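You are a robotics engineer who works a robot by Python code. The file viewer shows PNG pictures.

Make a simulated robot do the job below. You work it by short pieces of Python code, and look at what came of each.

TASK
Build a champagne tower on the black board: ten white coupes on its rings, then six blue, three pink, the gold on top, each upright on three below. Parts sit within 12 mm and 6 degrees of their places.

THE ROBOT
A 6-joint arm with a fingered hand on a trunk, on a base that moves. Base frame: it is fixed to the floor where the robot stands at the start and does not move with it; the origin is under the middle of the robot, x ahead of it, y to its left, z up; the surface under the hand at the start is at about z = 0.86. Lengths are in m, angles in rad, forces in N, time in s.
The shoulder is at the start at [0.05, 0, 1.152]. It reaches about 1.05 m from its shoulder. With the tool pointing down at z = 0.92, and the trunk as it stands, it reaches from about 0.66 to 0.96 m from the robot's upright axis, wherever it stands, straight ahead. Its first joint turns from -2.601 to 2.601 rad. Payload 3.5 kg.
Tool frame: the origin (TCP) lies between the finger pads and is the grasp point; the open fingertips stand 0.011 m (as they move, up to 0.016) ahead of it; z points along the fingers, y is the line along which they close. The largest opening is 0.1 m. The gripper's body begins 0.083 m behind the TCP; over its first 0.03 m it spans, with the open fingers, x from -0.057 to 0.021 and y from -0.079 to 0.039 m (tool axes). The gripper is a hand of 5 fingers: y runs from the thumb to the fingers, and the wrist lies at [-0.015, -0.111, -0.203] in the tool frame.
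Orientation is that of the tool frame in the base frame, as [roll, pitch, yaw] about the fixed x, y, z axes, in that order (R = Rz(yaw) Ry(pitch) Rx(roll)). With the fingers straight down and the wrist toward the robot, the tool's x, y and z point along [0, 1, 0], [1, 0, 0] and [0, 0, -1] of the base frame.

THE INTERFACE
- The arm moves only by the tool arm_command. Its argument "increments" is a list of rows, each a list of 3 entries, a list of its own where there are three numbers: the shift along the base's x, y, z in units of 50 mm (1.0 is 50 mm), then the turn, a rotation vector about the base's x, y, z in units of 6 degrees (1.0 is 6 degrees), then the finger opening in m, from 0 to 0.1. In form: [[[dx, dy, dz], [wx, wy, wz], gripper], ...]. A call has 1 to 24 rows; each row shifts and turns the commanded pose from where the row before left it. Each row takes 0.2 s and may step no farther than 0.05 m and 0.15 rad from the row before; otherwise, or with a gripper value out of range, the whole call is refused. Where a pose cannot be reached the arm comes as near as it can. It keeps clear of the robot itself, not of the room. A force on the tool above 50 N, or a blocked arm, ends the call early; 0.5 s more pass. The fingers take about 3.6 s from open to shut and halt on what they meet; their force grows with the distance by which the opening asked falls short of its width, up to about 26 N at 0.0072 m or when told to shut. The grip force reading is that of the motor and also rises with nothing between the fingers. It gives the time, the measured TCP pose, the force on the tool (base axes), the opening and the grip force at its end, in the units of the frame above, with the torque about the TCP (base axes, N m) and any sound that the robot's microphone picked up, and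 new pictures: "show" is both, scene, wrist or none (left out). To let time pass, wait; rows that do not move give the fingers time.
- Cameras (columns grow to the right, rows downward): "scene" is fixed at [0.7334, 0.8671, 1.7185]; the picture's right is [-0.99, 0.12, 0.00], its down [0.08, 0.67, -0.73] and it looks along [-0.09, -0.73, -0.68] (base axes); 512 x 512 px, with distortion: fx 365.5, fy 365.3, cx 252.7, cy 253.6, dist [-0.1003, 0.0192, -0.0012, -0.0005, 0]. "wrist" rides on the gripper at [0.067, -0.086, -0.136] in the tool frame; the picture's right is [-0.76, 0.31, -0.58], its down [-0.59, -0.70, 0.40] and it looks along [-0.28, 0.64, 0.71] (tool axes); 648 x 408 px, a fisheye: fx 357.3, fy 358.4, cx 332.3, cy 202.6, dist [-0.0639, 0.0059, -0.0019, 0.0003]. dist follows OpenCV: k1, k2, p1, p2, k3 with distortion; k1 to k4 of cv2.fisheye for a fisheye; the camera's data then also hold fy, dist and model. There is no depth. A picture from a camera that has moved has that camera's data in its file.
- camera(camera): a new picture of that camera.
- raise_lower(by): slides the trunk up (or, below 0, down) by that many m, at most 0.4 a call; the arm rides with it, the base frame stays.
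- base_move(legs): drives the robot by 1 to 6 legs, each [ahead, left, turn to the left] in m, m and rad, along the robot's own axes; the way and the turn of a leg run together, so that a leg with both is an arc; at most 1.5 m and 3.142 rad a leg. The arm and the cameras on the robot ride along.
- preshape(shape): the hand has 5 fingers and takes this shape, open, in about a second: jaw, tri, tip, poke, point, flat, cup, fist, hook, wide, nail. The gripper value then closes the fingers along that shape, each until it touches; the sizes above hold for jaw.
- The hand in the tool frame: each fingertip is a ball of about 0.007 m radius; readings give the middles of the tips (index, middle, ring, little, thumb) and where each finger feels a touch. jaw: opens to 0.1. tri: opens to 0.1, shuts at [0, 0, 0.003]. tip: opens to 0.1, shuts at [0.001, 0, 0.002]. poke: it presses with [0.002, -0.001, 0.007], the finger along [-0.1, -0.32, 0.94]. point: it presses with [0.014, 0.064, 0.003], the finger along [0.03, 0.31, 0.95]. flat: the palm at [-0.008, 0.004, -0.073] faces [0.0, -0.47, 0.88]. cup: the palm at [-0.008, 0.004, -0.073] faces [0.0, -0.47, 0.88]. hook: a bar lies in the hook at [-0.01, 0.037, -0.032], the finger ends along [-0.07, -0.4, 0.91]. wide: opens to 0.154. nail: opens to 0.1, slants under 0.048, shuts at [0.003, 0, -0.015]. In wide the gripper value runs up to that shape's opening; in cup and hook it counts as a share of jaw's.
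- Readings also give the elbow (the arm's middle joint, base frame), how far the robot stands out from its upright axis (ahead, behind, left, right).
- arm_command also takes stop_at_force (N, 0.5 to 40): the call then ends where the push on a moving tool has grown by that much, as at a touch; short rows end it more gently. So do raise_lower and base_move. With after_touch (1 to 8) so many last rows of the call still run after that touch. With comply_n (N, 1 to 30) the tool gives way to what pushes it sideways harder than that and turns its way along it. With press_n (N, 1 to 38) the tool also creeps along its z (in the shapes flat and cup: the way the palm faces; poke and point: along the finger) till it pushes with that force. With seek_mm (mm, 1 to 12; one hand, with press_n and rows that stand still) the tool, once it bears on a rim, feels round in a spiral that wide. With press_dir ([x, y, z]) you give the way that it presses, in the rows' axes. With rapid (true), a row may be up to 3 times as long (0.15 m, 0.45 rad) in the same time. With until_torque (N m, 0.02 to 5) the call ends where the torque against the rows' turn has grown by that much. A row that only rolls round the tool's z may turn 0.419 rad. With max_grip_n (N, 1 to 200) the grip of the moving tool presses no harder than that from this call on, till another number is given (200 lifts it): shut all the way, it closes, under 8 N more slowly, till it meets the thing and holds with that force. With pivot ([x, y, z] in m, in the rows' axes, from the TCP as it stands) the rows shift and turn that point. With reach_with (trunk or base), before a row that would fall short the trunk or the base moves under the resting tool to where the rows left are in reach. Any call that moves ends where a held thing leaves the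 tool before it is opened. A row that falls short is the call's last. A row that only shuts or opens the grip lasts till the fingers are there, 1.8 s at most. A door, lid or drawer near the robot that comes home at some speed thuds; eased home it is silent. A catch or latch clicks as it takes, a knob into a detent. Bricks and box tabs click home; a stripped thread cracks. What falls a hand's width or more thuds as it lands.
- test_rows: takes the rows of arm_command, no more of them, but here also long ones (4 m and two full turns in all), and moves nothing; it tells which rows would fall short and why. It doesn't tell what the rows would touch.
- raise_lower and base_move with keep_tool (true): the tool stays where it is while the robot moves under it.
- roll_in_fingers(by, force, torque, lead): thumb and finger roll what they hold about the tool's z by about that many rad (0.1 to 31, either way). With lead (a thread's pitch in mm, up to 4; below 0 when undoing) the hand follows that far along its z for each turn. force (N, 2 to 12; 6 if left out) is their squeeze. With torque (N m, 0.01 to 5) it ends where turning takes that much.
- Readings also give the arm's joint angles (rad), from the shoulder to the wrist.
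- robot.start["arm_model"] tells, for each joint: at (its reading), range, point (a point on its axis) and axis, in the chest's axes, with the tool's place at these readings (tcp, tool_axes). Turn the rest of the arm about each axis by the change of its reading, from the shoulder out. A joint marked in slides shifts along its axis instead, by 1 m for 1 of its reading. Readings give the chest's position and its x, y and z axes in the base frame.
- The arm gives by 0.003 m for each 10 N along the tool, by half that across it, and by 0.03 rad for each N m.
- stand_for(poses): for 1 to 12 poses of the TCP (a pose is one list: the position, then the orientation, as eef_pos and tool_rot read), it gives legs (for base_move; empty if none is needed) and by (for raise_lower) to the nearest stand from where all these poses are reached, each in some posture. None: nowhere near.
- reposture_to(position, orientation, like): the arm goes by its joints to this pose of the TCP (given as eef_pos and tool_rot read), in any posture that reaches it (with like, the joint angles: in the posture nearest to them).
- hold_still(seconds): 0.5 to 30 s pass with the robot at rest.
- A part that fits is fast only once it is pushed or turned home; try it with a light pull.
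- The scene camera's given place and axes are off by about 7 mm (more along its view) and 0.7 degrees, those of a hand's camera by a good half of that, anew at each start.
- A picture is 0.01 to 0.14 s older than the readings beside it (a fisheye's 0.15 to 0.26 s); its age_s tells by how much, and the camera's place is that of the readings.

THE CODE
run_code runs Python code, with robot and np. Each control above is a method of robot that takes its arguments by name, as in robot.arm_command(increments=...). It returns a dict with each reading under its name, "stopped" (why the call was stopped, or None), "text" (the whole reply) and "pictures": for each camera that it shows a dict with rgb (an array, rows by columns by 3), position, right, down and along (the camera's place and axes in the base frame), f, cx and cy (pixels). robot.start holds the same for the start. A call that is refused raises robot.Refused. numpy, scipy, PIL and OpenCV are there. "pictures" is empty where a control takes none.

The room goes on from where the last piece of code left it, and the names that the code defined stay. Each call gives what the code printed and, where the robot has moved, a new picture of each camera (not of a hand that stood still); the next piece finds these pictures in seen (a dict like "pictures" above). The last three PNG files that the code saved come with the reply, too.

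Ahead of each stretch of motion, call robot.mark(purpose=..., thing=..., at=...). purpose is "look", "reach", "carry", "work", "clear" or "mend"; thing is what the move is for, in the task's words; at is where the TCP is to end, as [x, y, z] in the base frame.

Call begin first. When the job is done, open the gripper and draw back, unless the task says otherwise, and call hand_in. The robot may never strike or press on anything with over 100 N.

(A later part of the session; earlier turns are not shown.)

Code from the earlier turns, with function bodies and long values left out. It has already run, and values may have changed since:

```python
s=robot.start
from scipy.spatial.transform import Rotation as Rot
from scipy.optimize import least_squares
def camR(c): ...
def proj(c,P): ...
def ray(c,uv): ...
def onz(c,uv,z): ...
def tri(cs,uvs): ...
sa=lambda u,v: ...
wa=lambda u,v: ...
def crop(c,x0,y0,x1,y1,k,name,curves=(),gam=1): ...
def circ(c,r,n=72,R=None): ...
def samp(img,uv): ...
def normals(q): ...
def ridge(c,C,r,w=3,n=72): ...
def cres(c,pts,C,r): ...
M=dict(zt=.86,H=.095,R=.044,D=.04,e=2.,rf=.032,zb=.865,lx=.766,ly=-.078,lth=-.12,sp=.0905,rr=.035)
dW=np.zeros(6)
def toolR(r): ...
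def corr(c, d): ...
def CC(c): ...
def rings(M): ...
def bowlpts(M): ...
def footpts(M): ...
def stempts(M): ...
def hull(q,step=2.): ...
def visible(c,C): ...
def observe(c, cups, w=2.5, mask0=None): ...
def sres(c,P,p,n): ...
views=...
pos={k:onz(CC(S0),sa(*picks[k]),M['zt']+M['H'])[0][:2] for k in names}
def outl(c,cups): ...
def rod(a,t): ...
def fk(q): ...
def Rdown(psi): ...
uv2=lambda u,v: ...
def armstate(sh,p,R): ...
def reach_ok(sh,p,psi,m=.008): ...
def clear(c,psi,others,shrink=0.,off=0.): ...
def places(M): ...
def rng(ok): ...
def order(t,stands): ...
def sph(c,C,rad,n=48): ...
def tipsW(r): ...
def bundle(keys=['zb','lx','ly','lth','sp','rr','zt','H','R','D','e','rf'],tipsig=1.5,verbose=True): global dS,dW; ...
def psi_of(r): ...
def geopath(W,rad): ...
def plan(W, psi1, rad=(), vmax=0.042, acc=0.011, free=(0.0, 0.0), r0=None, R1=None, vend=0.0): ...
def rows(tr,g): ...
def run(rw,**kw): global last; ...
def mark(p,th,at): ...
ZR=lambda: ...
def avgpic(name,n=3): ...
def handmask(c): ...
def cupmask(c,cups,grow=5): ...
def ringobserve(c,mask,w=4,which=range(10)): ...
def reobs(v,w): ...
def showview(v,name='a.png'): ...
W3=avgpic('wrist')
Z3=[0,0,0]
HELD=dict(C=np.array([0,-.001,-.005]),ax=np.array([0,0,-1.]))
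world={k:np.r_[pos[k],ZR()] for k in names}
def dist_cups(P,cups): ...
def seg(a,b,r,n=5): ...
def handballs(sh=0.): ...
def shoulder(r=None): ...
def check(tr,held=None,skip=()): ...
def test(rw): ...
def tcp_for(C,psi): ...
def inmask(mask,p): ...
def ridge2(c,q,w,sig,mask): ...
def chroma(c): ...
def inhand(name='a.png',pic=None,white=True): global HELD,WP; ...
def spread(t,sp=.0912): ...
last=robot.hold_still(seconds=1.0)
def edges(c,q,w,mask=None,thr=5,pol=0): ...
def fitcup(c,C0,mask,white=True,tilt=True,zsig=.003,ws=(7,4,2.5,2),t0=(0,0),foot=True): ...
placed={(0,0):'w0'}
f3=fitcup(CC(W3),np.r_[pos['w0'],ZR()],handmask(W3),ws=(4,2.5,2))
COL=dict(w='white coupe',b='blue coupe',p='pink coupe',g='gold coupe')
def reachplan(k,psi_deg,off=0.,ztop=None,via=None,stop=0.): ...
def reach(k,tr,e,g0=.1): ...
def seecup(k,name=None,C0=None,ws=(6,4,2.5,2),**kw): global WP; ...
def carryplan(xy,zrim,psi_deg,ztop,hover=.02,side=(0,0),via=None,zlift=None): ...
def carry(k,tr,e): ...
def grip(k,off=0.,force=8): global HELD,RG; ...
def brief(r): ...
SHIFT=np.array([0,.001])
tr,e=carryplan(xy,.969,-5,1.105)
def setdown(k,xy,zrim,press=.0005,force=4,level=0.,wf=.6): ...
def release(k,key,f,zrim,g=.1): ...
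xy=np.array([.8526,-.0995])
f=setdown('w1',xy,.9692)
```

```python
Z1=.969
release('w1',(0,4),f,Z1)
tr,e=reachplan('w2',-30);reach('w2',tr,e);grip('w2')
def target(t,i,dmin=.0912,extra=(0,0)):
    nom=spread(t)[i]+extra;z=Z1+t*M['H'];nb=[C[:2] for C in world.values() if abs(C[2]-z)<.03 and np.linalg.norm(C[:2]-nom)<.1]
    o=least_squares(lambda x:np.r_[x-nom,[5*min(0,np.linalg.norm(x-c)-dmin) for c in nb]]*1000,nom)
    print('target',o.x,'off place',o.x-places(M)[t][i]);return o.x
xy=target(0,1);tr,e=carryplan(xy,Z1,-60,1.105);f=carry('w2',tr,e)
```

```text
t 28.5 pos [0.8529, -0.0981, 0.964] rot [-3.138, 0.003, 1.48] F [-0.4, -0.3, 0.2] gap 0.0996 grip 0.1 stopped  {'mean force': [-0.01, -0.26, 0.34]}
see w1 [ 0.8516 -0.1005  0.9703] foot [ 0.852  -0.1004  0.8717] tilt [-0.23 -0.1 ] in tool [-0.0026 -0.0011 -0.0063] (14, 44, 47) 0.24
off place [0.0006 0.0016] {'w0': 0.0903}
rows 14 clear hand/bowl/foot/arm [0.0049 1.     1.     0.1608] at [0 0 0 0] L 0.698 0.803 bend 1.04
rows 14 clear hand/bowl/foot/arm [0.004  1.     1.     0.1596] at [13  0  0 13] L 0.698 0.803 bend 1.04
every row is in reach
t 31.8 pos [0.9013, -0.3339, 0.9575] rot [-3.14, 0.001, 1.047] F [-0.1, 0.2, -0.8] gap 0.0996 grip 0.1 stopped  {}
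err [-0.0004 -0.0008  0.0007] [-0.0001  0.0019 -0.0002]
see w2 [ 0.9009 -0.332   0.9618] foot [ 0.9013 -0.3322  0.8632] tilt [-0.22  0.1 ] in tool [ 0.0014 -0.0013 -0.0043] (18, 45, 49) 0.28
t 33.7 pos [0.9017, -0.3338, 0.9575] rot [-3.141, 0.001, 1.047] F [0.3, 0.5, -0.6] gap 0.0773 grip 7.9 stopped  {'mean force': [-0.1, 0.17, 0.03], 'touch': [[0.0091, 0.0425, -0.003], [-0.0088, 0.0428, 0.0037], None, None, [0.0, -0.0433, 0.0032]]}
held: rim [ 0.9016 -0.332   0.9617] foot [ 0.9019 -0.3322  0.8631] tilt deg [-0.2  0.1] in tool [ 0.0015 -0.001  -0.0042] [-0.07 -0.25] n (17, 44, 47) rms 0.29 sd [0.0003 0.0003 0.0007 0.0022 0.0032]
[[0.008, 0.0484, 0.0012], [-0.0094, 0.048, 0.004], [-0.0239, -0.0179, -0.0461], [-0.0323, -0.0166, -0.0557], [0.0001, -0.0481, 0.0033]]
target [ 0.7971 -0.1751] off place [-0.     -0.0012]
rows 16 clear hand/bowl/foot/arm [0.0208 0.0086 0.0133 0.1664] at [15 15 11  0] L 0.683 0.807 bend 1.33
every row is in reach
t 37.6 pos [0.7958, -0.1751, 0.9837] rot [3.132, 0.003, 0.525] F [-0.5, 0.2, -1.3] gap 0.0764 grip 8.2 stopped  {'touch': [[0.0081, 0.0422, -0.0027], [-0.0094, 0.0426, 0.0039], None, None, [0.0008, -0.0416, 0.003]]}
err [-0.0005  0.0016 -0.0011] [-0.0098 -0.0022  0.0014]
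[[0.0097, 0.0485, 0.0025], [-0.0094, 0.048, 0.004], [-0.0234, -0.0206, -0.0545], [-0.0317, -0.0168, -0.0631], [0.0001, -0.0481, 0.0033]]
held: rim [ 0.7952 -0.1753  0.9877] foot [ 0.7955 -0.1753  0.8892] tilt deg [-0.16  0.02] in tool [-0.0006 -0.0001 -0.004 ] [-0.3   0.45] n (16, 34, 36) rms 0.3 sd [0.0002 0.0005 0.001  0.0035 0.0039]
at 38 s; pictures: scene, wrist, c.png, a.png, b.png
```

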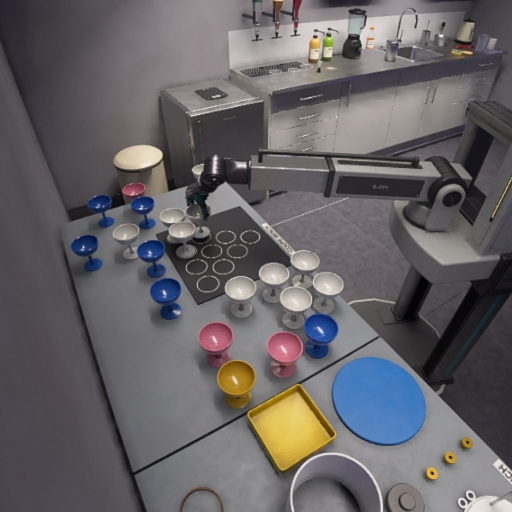

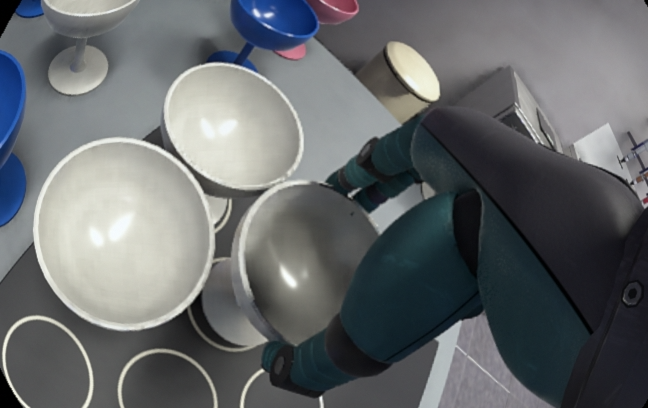

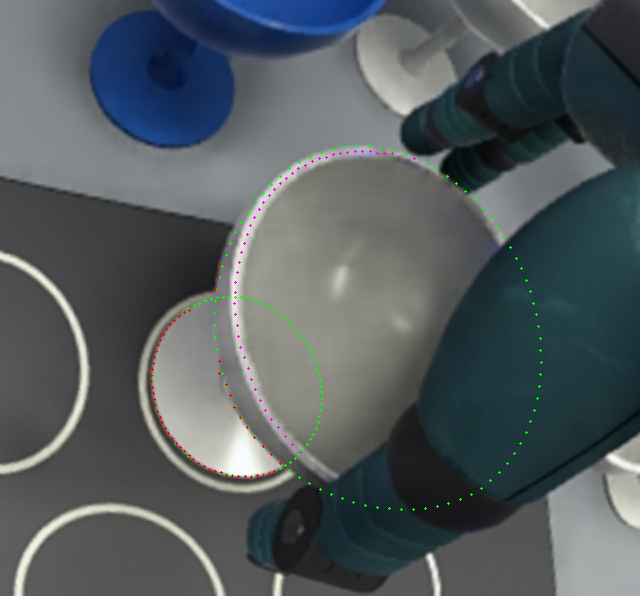

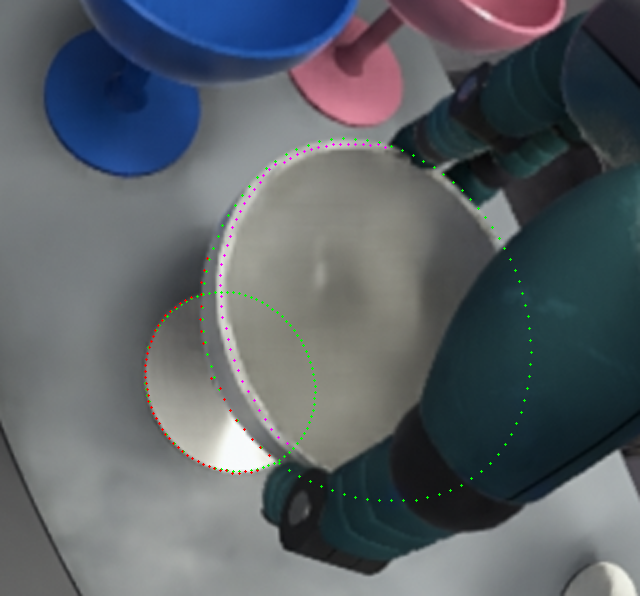

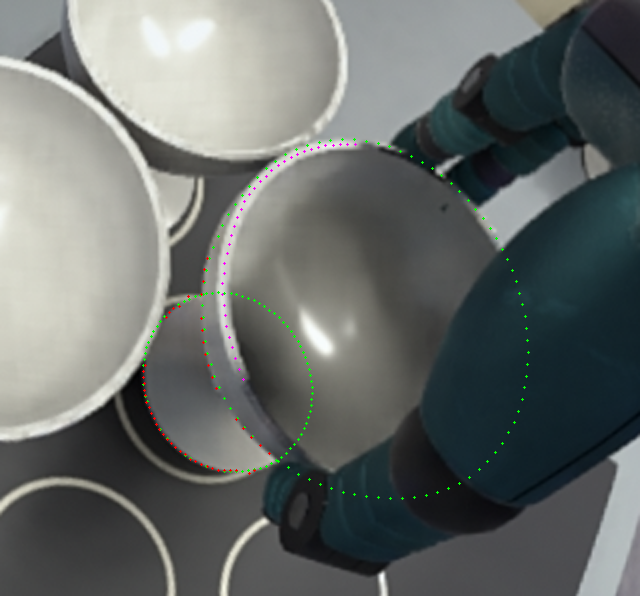

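```python
def heldC(): return np.array(last['eef_pos'])+toolR(last)@HELD['C']
def survey(W=None,held=True,ks=None,update=False,name=None,maxd=.4):
    W=W or WP;c=CC(W);hm=handmask(W);cur=[];out={}
    for k,C in world.items():
        if ks is not None and k not in ks: continue
        d=np.linalg.norm(C-c['position'])
        if not visible(c,C) or d>maxd: continue
        u=proj(c,C)[0]
        if not(10<u[0]<400 and 10<u[1]<400) or inmask(hm,u[None])[0]:continue
        occ=[D for j,D in world.items() if j!=k and np.linalg.norm(D-c['position'])<d]+([heldC()] if held else [])
        intower=k in placed.values()
        f=fitcup(c,C,hm|cupmask(c,occ,4),k[0]=='w',tilt=False,ws=(4,2.5,2),foot=not intower)
        if sum(f['n'])<20: continue
        print(' ',k,'diff mm',((f['C']-C)*1000).round(1),f['n'],round(f['rms'],2),(f['sd'][:3]*1000).round(1));cur+=f['cur'];out[k]=f
    if name: crop(W,0,0,480,408,2,name,cur)
    return out
survey()
f=setdown('w2',xy,.970)
if last['stopped'] is None or f['C'][2]<.9715: release('w2',(0,1),f,Z1);survey(held=False,name='a.png')
```

```text
w0 diff mm [-0.2 -1.9  0.7] (14, 0, 112) 0.24 [0.2 0.2 0.3]
  w1 diff mm [ 0.1 -1.5  0.5] (0, 0, 112) 0.22 [0.1 0.1 0.2]
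rows 7 clear hand/bowl/foot/arm [0.0137 0.0044 0.0258 0.1642] at [4 6 5 6] L 0.682 0.683 bend 1.24
t 39.5 pos [0.7979, -0.175, 0.9658] rot [3.132, 0.003, 0.525] F [-0.1, 0.5, 0.2] gap 0.0764 grip 8.5 stopped  {'mean force': [0.15, 0.19, -0.11], 'touch': [[0.0102, 0.042, -0.003], [-0.0089, 0.0427, 0.0042], None, None, [-0.0003, -0.0417, 0.0036]]}
aim [ 0.7971 -0.1751] err [ 0.0004 -0.0002  0.0003] rot err [0. 0. 0.]
held: rim [ 0.7974 -0.1748  0.969 ] foot [ 0.7976 -0.1754  0.8705] tilt deg [-0.09  0.35] in tool [-0.0003 -0.0004 -0.0032] [-0.07  0.2 ] n (16, 35, 39) rms 0.31 sd [0.0002 0.0006 0.0011 0.0037 0.0044]
t 41.2 pos [0.7979, -0.175, 0.966] rot [3.132, 0.003, 0.525] F [0.4, -0.2, 0.0] gap 0.0998 grip 0.1 stopped  {'mean force': [0.05, 0.08, -0.18]}
see w2 [ 0.7965 -0.1745  0.9688] foot [ 0.7969 -0.1746  0.8703] tilt [-0.27  0.05] in tool [-0.001  -0.0011 -0.0028] (15, 36, 40) 0.32
off place [-0.0005 -0.0007] {'w0': 0.0916, 'w1': 0.0923}
  w0 diff mm [-0.2 -0.4 -0.6] (10, 0, 117) 0.25 [0.2 0.2 0.2]
  w1 diff mm [ 0.2 -0.2 -1. ] (0, 0, 120) 0.2 [0.1 0.1 0.1]
  w2 diff mm [-0.3  0.4  0.4] (14, 0, 40) 0.31 [0.2 0.6 1.1]
at 41 s; pictures: scene, wrist, b.png, c.png, a.png
```

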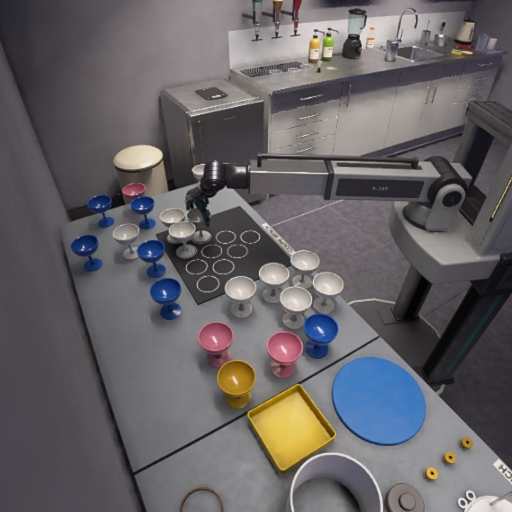

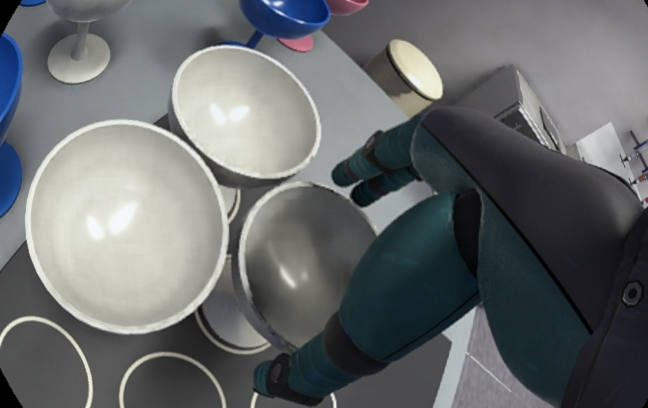

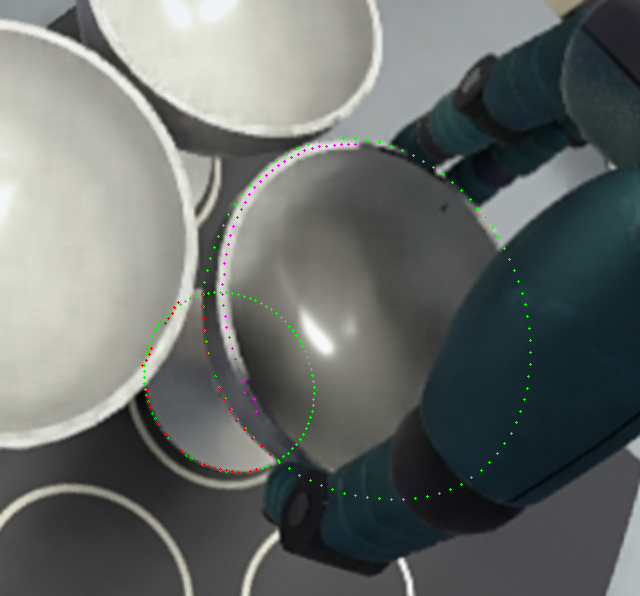

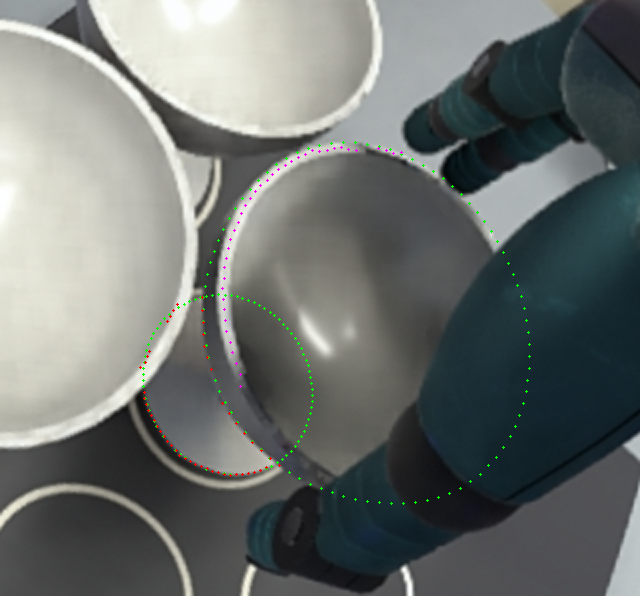

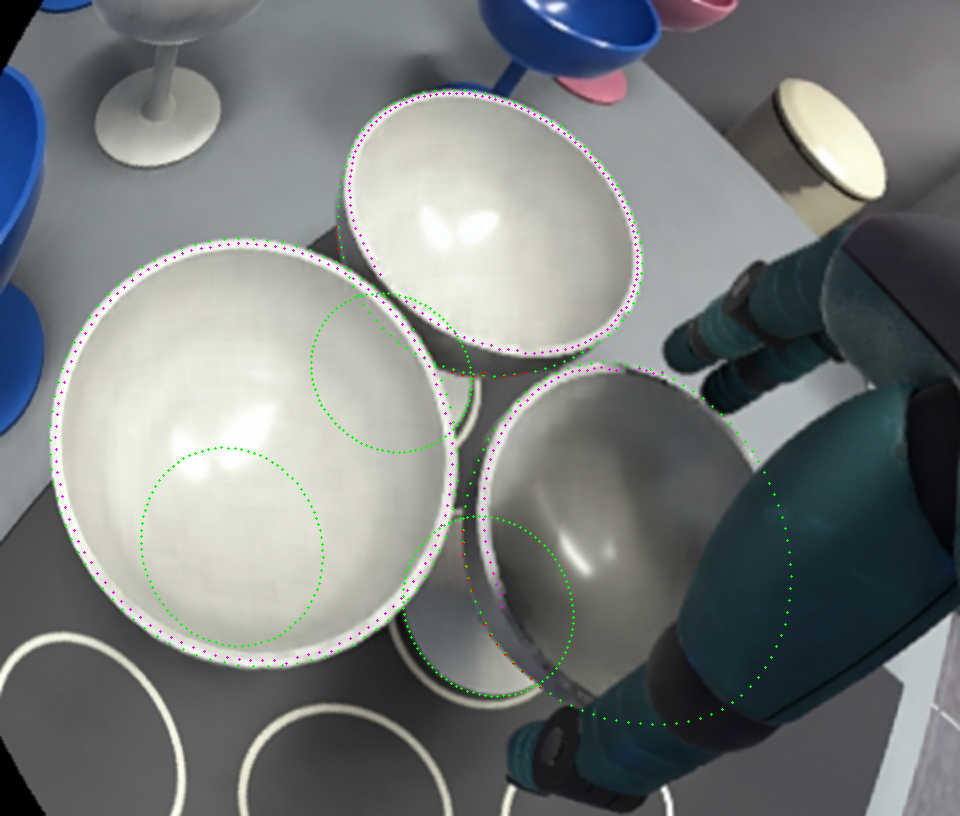

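```python
tr,e=reachplan('w5',55,stop=.04);reach('w5',tr,e)
f=seecup('w5',ws=(9,6,4,2.5,2));o=survey(held=False,name='a.png',maxd=.5)
```

```text
rows 22 clear hand/bowl/foot/arm [0.0046 1.     1.     0.1622] at [0 0 0 0] L 0.576 0.684 bend 1.28
rows 22 clear hand/bowl/foot/arm [0.0046 1.     1.     0.1622] at [0 0 0 0] L 0.576 0.684 bend 1.28
every row is in reach
t 46.6 pos [0.6861, 0.1714, 0.9976] rot [-3.131, 0.0, 2.528] F [-0.5, -0.4, -0.5] gap 0.0998 grip 0.2 stopped  {}
err [ 0.0014 -0.0017  0.0008] [-0.0087  0.0061 -0.0027]
see w5 [0.6851 0.1735 0.9648] foot [0.6854 0.1743 0.8662] tilt [-0.17 -0.47] in tool [0.002  0.0015 0.0328] (8, 37, 77) 0.29
  w5 diff mm [0.9 1.  1. ] (9, 37, 76) 0.3 [0.2 0.2 0.6]
  w6 diff mm [1.5 0.3 0.5] (0, 0, 76) 0.12 [0.1 0.1 0.4]
  w9 diff mm [1.7 0.2 0.9] (12, 38, 78) 0.25 [0.1 0.2 0.4]
  b5 diff mm [ 0.6 -3.7  0.3] (27, 8, 0) 0.29 [0.6 2.  2.2]
  p1 diff mm [-1.1 -4.8  1.2] (60, 65, 0) 0.28 [0.5 0.5 0.5]
at 47 s; pictures: scene, wrist, a.png
```

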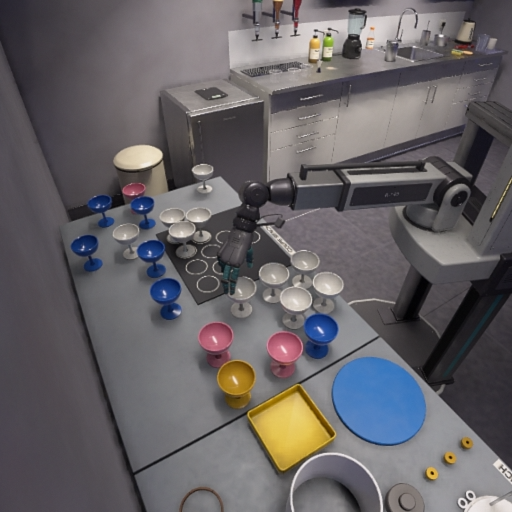

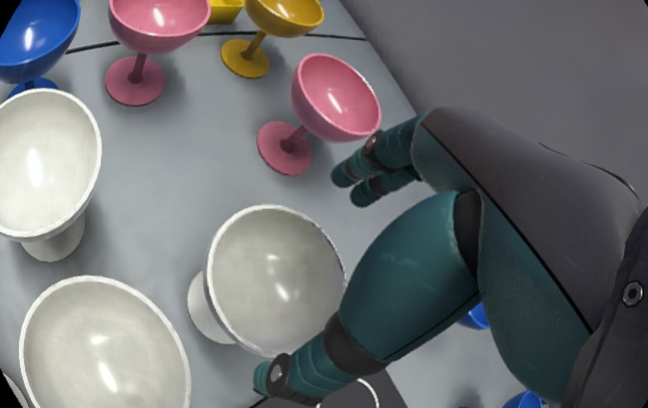

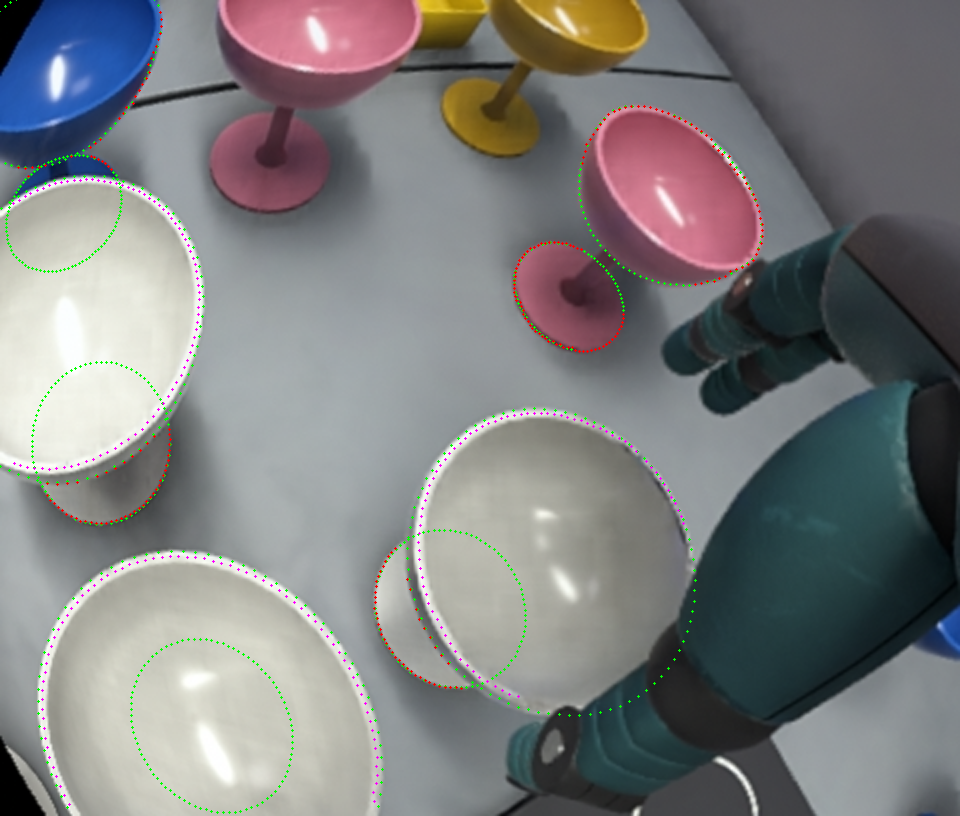

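```python
def addview(W,held=False):
    free=[k for k in world if k not in placed.values()]
    v=dict(c=W,mask=handmask(W)|cupmask(CC(W),[world[k] for k in placed.values()]+([heldC()] if held else []),7),cups=free);views.append(v)
    for w in (5,2.5):
        reobs(v,w);bundle(verbose=False)
    print({k:round(x,4) for k,x in M.items()},dW)
    for k in free:
        n=np.r_[pos[k],ZR()];d=n-world[k];world[k]=n
        if np.linalg.norm(d)>.001:print(' moved',k,(d*1000).round(1))
addview(WP)
for k in ('w5','w6','w9','p1'): world[k][:2]=o[k]['C'][:2]
def descend(k,off=0.,dz=0.,psi=None):
    psi=psi_of(last) if psi is None else np.radians(psi);e=world[k]+[0,0,dz]-Rdown(psi)@np.array([off,.0003,-.005]);p=np.array(last['eef_pos'])
    tr=plan([[e[0],e[1],e[2]+.6*(p[2]-e[2])],e],psi,[(.008,.008)],acc=.006,free=(0,.015));check(tr)
    run(rows(tr,.1));print('err',np.array(last['eef_pos'])-e);assert not last['stopped']
descend('w5',dz=.001);grip('w5')
xy=target(0,5);tr,e=carryplan(xy,Z1,50,1.105);f=carry('w5',tr,e);survey()
```

```text
{'zt': 0.8632, 'H': 0.0984, 'R': 0.0439, 'D': 0.0439, 'e': 2.0697, 'rf': 0.0318, 'zb': 0.8697, 'lx': 0.7623, 'ly': -0.0908, 'lth': -0.123, 'sp': 0.0899, 'rr': 0.0348} [ 0.0024  0.0038  0.0054 -0.0027  0.0048 -0.0078]
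 moved w5 [ 0.9  1.6 -0.1]
 moved w6 [ 1.   0.9 -0.1]
 moved w7 [ 0.8  0.8 -0.1]
 moved w8 [ 0.9  0.9 -0.1]
 moved w9 [ 1.1  1.9 -0.1]
 moved b2 [ 0.7 -1.2 -0.1]
 moved b5 [ 0.2 -2.  -0.1]
 moved p1 [ 0.3 -2.8 -0.1]
 moved p2 [ 2.3  1.6 -0.1]
 moved g [ 0.   1.  -0.1]
rows 6 clear hand/bowl/foot/arm [0.004  1.     1.     0.1463] at [4 0 0 5] L 0.589 0.592 bend 1.23
t 48.0 pos [0.6853, 0.1742, 0.9566] rot [-3.14, -0.006, 2.53] F [0.0, -0.4, 0.3] gap 0.0998 grip 0.1 stopped  {}
err [-0.0003  0.0001 -0.0011]
see w5 [0.6841 0.1751 0.9601] foot [0.6843 0.1754 0.8617] tilt [-0.11 -0.17] in tool [ 0.0015  0.     -0.0035] (17, 45, 52) 0.22
t 49.7 pos [0.6851, 0.1739, 0.9585] rot [-3.142, -0.004, 2.53] F [0.4, -0.1, 0.4] gap 0.0834 grip 8.1 stopped  {'mean force': [-0.24, 0.01, 0.2], 'touch': [[0.0083, 0.0427, -0.0022], [-0.0082, 0.0419, 0.0034], None, None, [0.0013, -0.0433, 0.003]]}
held: rim [0.6836 0.1754 0.962 ] foot [0.6836 0.1755 0.8635] tilt deg [ 0.01 -0.07] in tool [ 0.0021  0.0003 -0.0035] [ 0.18 -0.03] n (16, 45, 50) rms 0.2 sd [0.0002 0.0002 0.0006 0.0028 0.002 ]
[[0.0088, 0.0486, 0.0022], [-0.0087, 0.0472, 0.0042], [-0.0233, -0.0184, -0.0469], [-0.0304, -0.0177, -0.0558], [-0.0005, -0.0496, 0.0038]]
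target [ 0.7612 -0.0905] off place [-0.0011  0.0003]
rows 18 clear hand/bowl/foot/arm [0.0171 0.0083 0.0174 0.148 ] at [17 17 13  0] L 0.589 0.687 bend 1.49
every row is in reach
t 53.7 pos [0.7633, -0.0914, 0.985] rot [3.136, -0.002, 2.443] F [-0.1, 0.3, -0.3] gap 0.0838 grip 8.3 stopped  {'touch': [[0.0076, 0.0433, -0.002], [-0.0078, 0.0418, 0.0044], None, None, [0.0024, -0.0427, 0.0036]]}
err [ 0.0007  0.0007 -0.0005] [ 0.0056 -0.0021 -0.0005]
[[0.0085, 0.0488, 0.0024], [-0.0087, 0.0472, 0.0042], [-0.0228, -0.0195, -0.0554], [-0.0325, -0.0165, -0.0634], [-0.0008, -0.0479, 0.0028]]
held: rim [ 0.7615 -0.09    0.9882] foot [ 0.7611 -0.0892  0.8897] tilt deg [ 0.24 -0.46] in tool [ 0.0023 -0.     -0.0032] [-0.36  0.12] n (19, 45, 51) rms 0.27 sd [0.0002 0.0003 0.0006 0.0029 0.0022]
  b4 diff mm [-3. -3. -0.] (75, 56, 0) 0.25 [0.7 0.8 0.6]
at 54 s; pictures: scene, wrist, a.png, b.png
```

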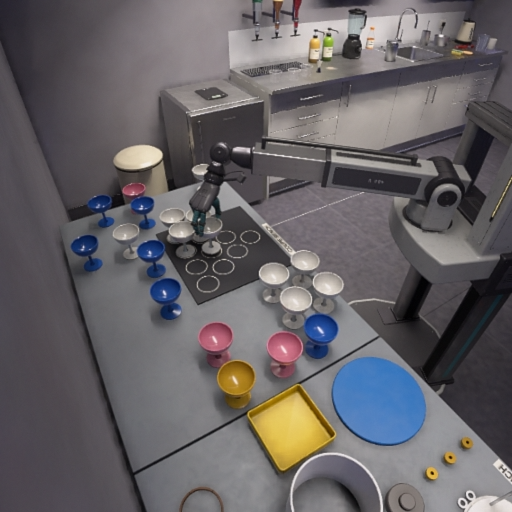

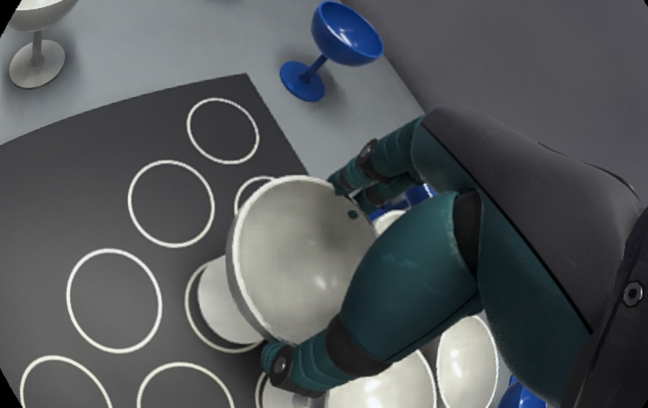

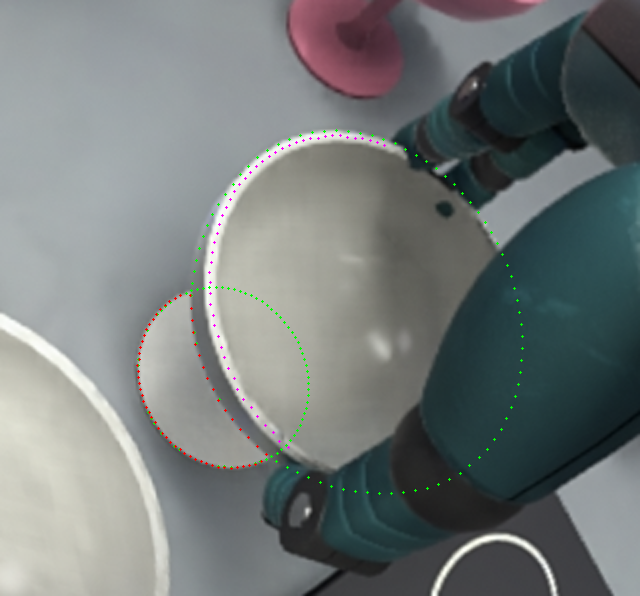

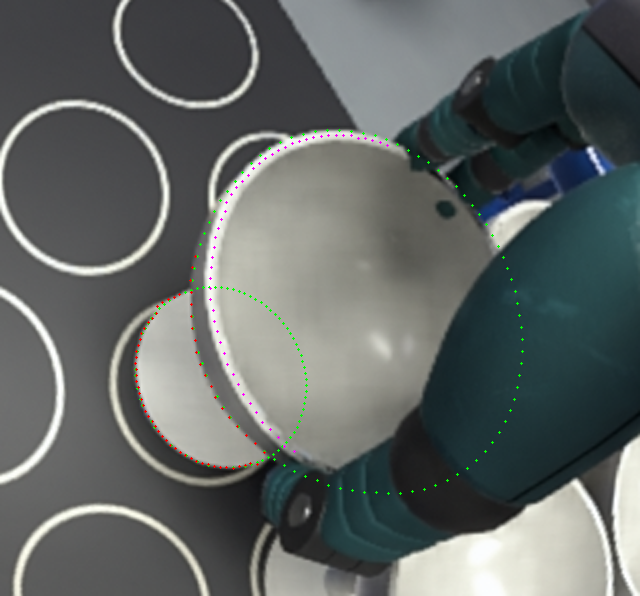

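```python
def locate(W=None,held=True,ws=(5,3),yaw=False,sig=.002,free=False):
    # error of the present pose reading, from the rings and the standing coupes in the hand camera
    W=W or WP;c0=CC(W);hm=handmask(W);x=np.zeros(4);p0=np.array(last['eef_pos'])
    if held: hm=hm|cupmask(c0,[heldC()],7)
    def cam(x):
        c=dict(c0);Rz=rod([0,0,1],x[3]);c['position']=p0+Rz@(c0['position']-p0)+x[:3]
        for a in('right','down','along'):c[a]=Rz@c0[a]
        return c
    B=bowlpts(M);F=footpts(M);RM=circ([0,0,-.0003],.0426,120)
    for w in ws:
        c=cam(x);cc=chroma(c);ro=ringobserve(c,hm|cupmask(c,world.values(),5),max(w,4));obs=[];m=hm.copy()
        for k,C in sorted(world.items(),key=lambda t:np.linalg.norm(t[1]-c['position'])):
            d=np.linalg.norm(C-c['position'])
            if not visible(c,C) or d>.45: continue
            if k in placed.values() or free:
                if k[0]=='w': p,n=ridge2(c,proj(c,C+RM),w,max(.8,.32/d),m);A=C+RM
                else: p,n=edges(cc,hull(proj(c,C+B)),w,m);A=C+B
                if len(p)>8:obs.append((A,p,n))
            m=m|cupmask(c,[C],4)
        def res(x):
            c=cam(x);e=np.concatenate([[]]+[cres(c,p,[*rings(M)[i],M['zb']],M['rr']) for i,p in ro.items()]+[sres(c,*o) for o in obs])
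            return np.r_[e/(1+(e/(.25*w))**2)**.4,x/[sig,sig,.002,.01 if yaw else .0005]]
        o=least_squares(res,x,x_scale=.001,max_nfev=10);x=o.x
    print('locate mm',(x*1000).round(1),'rings',len(ro),'cups',len(obs),'n',len(o.fun),'rms',np.std(o.fun).round(2))
    return x[:3]
def place(k,key,xy,g=.1,zadd=.0003,**kw):
    z=ZT[key[0]];d=locate()
    f=setdown(k,xy-d[:2],z+zadd-d[2],**kw);d=locate();print('true rim',f['C']+d,'foot',f['foot']+d)
    assert f['C'][2]+d[2]<z+.0028 and np.linalg.norm(f['foot'][:2]+d[:2]-xy)<.004
    mark('clear',COL[k[0]],np.array(last['eef_pos'])+[0,0,.05])
    run([[Z3,Z3,g]])
    f=seecup(k,'c.png',np.r_[f['foot'][:2],f['C'][2]],ws=(4,2.5,2));HELD['C']=f['tool'];d=locate();print('rim z',f['C'][2]+d[2])
    world[k]=np.r_[(f['C'][:2]+f['foot'][:2])/2+d[:2],z];placed[key]=k
    print('off place',world[k][:2]-places(M)[key[0]][key[1]],{j:round(float(np.linalg.norm(world[k]-C)),4) for j,C in world.items() if j!=k and np.linalg.norm(world[k]-C)<.1})
ZT=[M['zb']+M['H']*(t+1) for t in range(4)]
for k in placed.values(): world[k][2]=ZT[0]
addview(WP,True)
place('w5',(0,5),xy)
```

```text
{'zt': 0.8631, 'H': 0.0982, 'R': 0.0438, 'D': 0.0433, 'e': 2.0859, 'rf': 0.0317, 'zb': 0.8691, 'lx': 0.7621, 'ly': -0.0914, 'lth': -0.1221, 'sp': 0.0898, 'rr': 0.0347} [ 0.0024  0.0039  0.0059 -0.0029  0.0052 -0.0089]
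 moved w6 [ 0.   1.1 -0.4]
 moved w9 [-0.1  1.8 -0.4]
 moved b2 [-1.3 -0.3 -0.4]
 moved b4 [-1.3 -3.4 -0.4]
 moved p1 [ 1.3  2.  -0.4]
locate mm [ 0.5 -0.8  1.2 -0.4] rings 6 cups 0 n 310 rms 0.19
rows 8 clear hand/bowl/foot/arm [0.0099 0.0044 0.0259 0.1543] at [7 6 5 7] L 0.679 0.68 bend 1.37
t 55.8 pos [0.7613, -0.0905, 0.9654] rot [3.136, -0.002, 2.443] F [-0.6, 0.7, 0.8] gap 0.0838 grip 7.7 stopped stopped in row 8: the force on the tool changed by as much as was aske {'touch': [[0.0073, 0.0428, -0.0029], [-0.0087, 0.0423, 0.0035], None, None, [0.0026, -0.0431, 0.003]]}
aim [ 0.7607 -0.0898] err [-0.0015  0.0012  0.0019] rot err [0. 0. 0.]
held: rim [ 0.7622 -0.09    0.9685] foot [ 0.7591 -0.0885  0.8703] tilt deg [ 1.81 -0.86] in tool [-0.0003  0.001  -0.0031] [-1.82  0.82] n (20, 40, 50) rms 0.36 sd [0.0003 0.0003 0.0008 0.0035 0.0042]
locate mm [-0.1  0.4  0.2 -0.9] rings 6 cups 0 n 297 rms 0.22
true rim [ 0.7621 -0.0896  0.9687] foot [ 0.759  -0.0881  0.8705]
t 57.5 pos [0.7614, -0.0905, 0.9651] rot [3.136, -0.002, 2.443] F [-0.5, -0.3, 0.1] gap 0.0996 grip 0.0 stopped  {'mean force': [-0.19, -0.32, 0.3]}
see w5 [ 0.7622 -0.0899  0.9683] foot [ 0.7592 -0.0885  0.8701] tilt [ 1.8  -0.81] in tool [-0.0002  0.0011 -0.0032] (22, 38, 52) 0.35
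locate mm [-0.2  0.3  0.2 -0.8] rings 6 cups 0 n 296 rms 0.23
rim z 0.9684867887787377
off place [-0.0016  0.0026] {'w1': 0.092, 'w2': 0.0931}
at 58 s; pictures: scene, wrist, b.png, c.png
```

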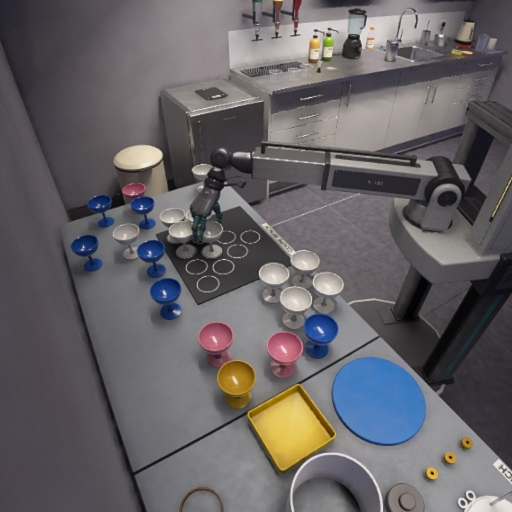

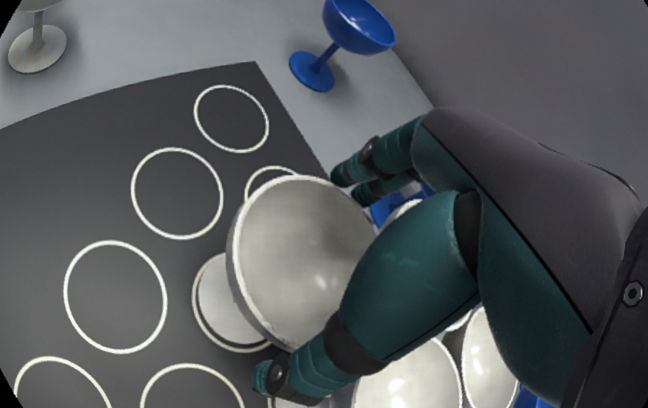

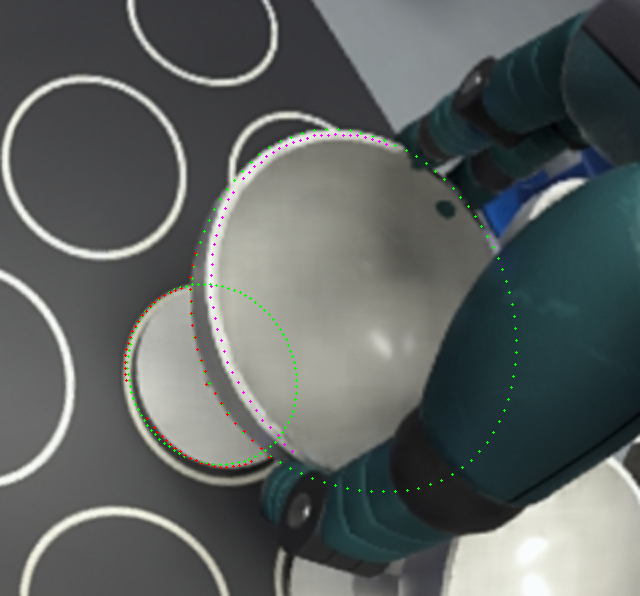

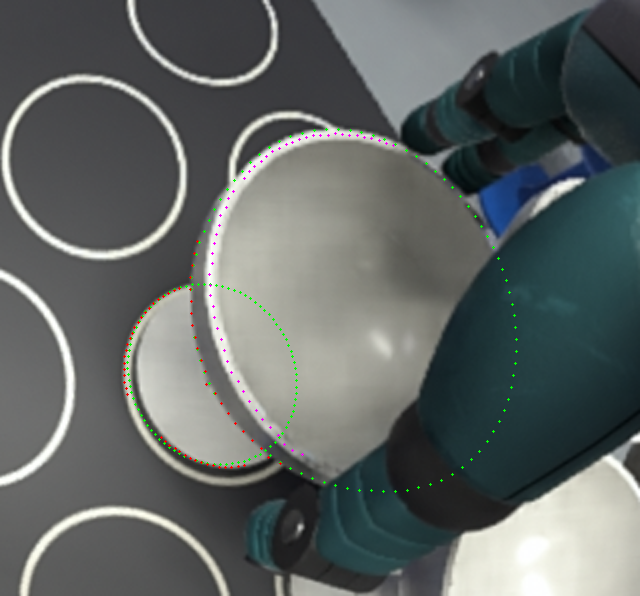

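```python
def inhand(name='a.png',pic=None,white=True,ws=(5,3,2.5,2)):
    global HELD,WP
    WP=W=pic or avgpic('wrist');Rt=toolR(last);p=np.array(last['eef_pos']);a=Rt@HELD['ax'];c=CC(W);C=p+Rt@HELD['C']
    occ=[D for D in world.values() if .06<np.linalg.norm((D-C)[:2])<.13 and D[2]>C[2]-.06 and np.linalg.norm((D-c['position'])[:2])<.1]
    f=fitcup(c,C,handmask(W)|cupmask(c,occ,3),white,t0=(-a[1],a[0]),ws=ws)
    HELD=dict(C=Rt.T@(f['C']-p),ax=Rt.T@f['ax'])
    print('held: rim',f['C'],'foot',f['foot'],'tilt deg',np.degrees(f['ax'][:2]).round(2),'in tool',HELD['C'],np.degrees(HELD['ax'][:2]).round(2),'n',f['n'],'rms',round(f['rms'],2),'sdz',f['sd'][2].round(4))
    if name: crop(W,130,110,450,408,2,name,f['cur'])
    return f
def setdown(k,xy,zrim,press=.0005,force=4,level=0.,wf=.6):
    Rt=toolR(last);a=Rt@HELD['ax'];Rn=Rot.from_rotvec(level*np.cross(a,[0,0,1.])).as_matrix()@Rt
    a=Rn@HELD['ax']
    e=np.r_[xy+wf*M['H']*a[:2],zrim-press]-Rn@HELD['C'];p=np.array(last['eef_pos'])
    tr=plan([[e[0],e[1],e[2]+.5*(p[2]-e[2])],e],psi_of(last),[(.005,.005)],vmax=.005,acc=.002,R1=Rn,free=(0,.004));check(tr,True)
    rw=rows(tr,0.)+[[Z3,Z3,0.]]*2
    run(rw,stop_at_force=force);print('aim',xy,'err',np.array(last['eef_pos'])-e,'rot err',Rot.from_matrix(toolR(last)@Rn.T).as_rotvec())
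    return inhand('b.png',white=k[0]=='w',ws=(2.5,2.5,2))
def letgo(k,key,f,g=.1):
    z=ZT[key[0]];mark('clear',COL[k[0]],np.array(last['eef_pos'])+[0,0,.05])
    run([[Z3,Z3,g]]);record(k,key,f)
def record(k,key,f):
    z=ZT[key[0]]
    f=seecup(k,'c.png',np.r_[(f['foot'][:2]+f['C'][:2])/2,f['C'][2]],ws=(3,2.5,2),tilt=False);HELD['C']=f['tool'];d=locate();print('rim z',(f['C'][2]+d[2]).round(4))
    world[k]=np.r_[f['C'][:2]+d[:2],z];placed[key]=k
    print('off place',world[k][:2]-places(M)[key[0]][key[1]],{j:round(float(np.linalg.norm(world[k]-C)),4) for j,C in world.items() if j!=k and np.linalg.norm(world[k]-C)<.1})
def place(k,key,xy,g=.1,zadd=.001,**kw):
    global f
    z=ZT[key[0]];d=locate();assert np.linalg.norm((toolR(last)@HELD['ax'])[:2])<.04 or kw.get('level')
    f=setdown(k,xy-d[:2],z+zadd-d[2]*.5,**kw);d=locate();print('true rim',f['C']+d,'foot',f['foot']+d)
    assert f['C'][2]+d[2]<z+.0028 and np.linalg.norm(f['foot'][:2]+d[:2]-xy)<.004
    letgo(k,key,f,g)
del world['w5'];f['foot'][:2]=f['C'][:2];record('w5',(0,5),f)
tr,e=reachplan('w3',-30);reach('w3',tr,e);grip('w3')
xy=target(0,2);tr,e=carryplan(xy,Z1,-60,1.075,zlift=1.06);f=carry('w3',tr,e);survey()
```

```text
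see w5 [ 0.7608 -0.0904  0.9882] foot [ 0.7608 -0.0904  0.89  ] tilt [ 0. -0.] in tool [ 0.0006 -0.0002 -0.0231] (21, 14, 5) 0.4
locate mm [-0.2  0.4  0.2 -0.7] rings 6 cups 0 n 305 rms 0.23
rim z 0.9884
off place [-0.0015  0.0013] {'w1': 0.0918, 'w2': 0.0919}
rows 20 clear hand/bowl/foot/arm [0.0044 1.     1.     0.1578] at [0 0 0 0] L 0.677 0.776 bend 1.42
rows 20 clear hand/bowl/foot/arm [0.004  1.     1.     0.1578] at [19  0  0  0] L 0.677 0.776 bend 1.42
every row is in reach
t 62.5 pos [0.7763, -0.5072, 0.956] rot [-3.138, 0.003, 1.044] F [0.5, 0.4, -0.7] gap 0.1001 grip 0.0 stopped  {}
err [ 0.0011 -0.0013 -0.0003] [-0.0008  0.0046 -0.0032]
see w3 [ 0.7753 -0.5068  0.9627] foot [ 0.7759 -0.5071  0.8645] tilt [-0.38  0.19] in tool [-0.0001 -0.0011 -0.0067] (17, 45, 49) 0.29
t 64.2 pos [0.7764, -0.5072, 0.9558] rot [-3.138, 0.003, 1.044] F [0.4, 0.0, -0.4] gap 0.0763 grip 8.3 stopped  {'mean force': [-0.03, 0.08, 0.1], 'touch': [[0.0077, 0.0434, -0.0045], [-0.0079, 0.0438, 0.0038], None, None, [-0.0007, -0.0423, 0.0035]]}
held: rim [ 0.7775 -0.5084  0.963 ] foot [ 0.7786 -0.5082  0.8648] tilt deg [-0.63 -0.11] in tool [-0.0005  0.0015 -0.0072] [-0.59 -0.7 ] n (19, 45, 48) rms 0.3 sdz 0.0007
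[[0.0088, 0.0498, 0.0022], [-0.0094, 0.0484, 0.0044], [-0.0239, -0.0177, -0.0464], [-0.0319, -0.0179, -0.0552], [0.0005, -0.047, 0.0032]]
target [ 0.7062 -0.1641] off place [-0.0019 -0.001 ]
rows 19 clear hand/bowl/foot/arm [0.0168 0.0089 0.012  0.1811] at [18 18 14 18] L 0.593 0.781 bend 1.33
every row is in reach
t 68.4 pos [0.7056, -0.161, 0.9812] rot [3.138, 0.005, 0.529] F [0.3, 0.1, 0.2] gap 0.0838 grip 7.9 stopped  {'touch': [[0.0073, 0.0434, -0.0042], [-0.0081, 0.043, 0.0042], None, None, [-0.0007, -0.0418, 0.0027]]}
err [-0.0003  0.0015 -0.0006] [-0.0056  0.0025  0.0054]
[[0.0078, 0.0499, 0.0028], [-0.0094, 0.0484, 0.0044], [-0.0221, -0.0196, -0.0542], [-0.0319, -0.0166, -0.0632], [0.0004, -0.047, 0.0028]]
held: rim [ 0.7062 -0.1618  0.987 ] foot [ 0.7086 -0.1605  0.8888] tilt deg [-1.4  -0.75] in tool [ 0.0001  0.001  -0.0058] [-1.87  0.15] n (20, 27, 44) rms 0.33 sdz 0.0008
  w0 diff mm [ 0.7 -2.  -1.9] (1, 0, 61) 0.16 [0.5 0.5 0.6]
  w1 diff mm [ 1.  -1.7 -1.8] (13, 0, 120) 0.2 [0.2 0.1 0.2]
  w2 diff mm [ 0.9 -2.1 -1.9] (11, 0, 108) 0.25 [0.2 0.2 0.3]
  w5 diff mm [ 1.9  0.1 -1.7] (0, 0, 112) 0.21 [0.1 0.1 0.2]
at 68 s; pictures: scene, wrist, c.png, a.png, b.png
```

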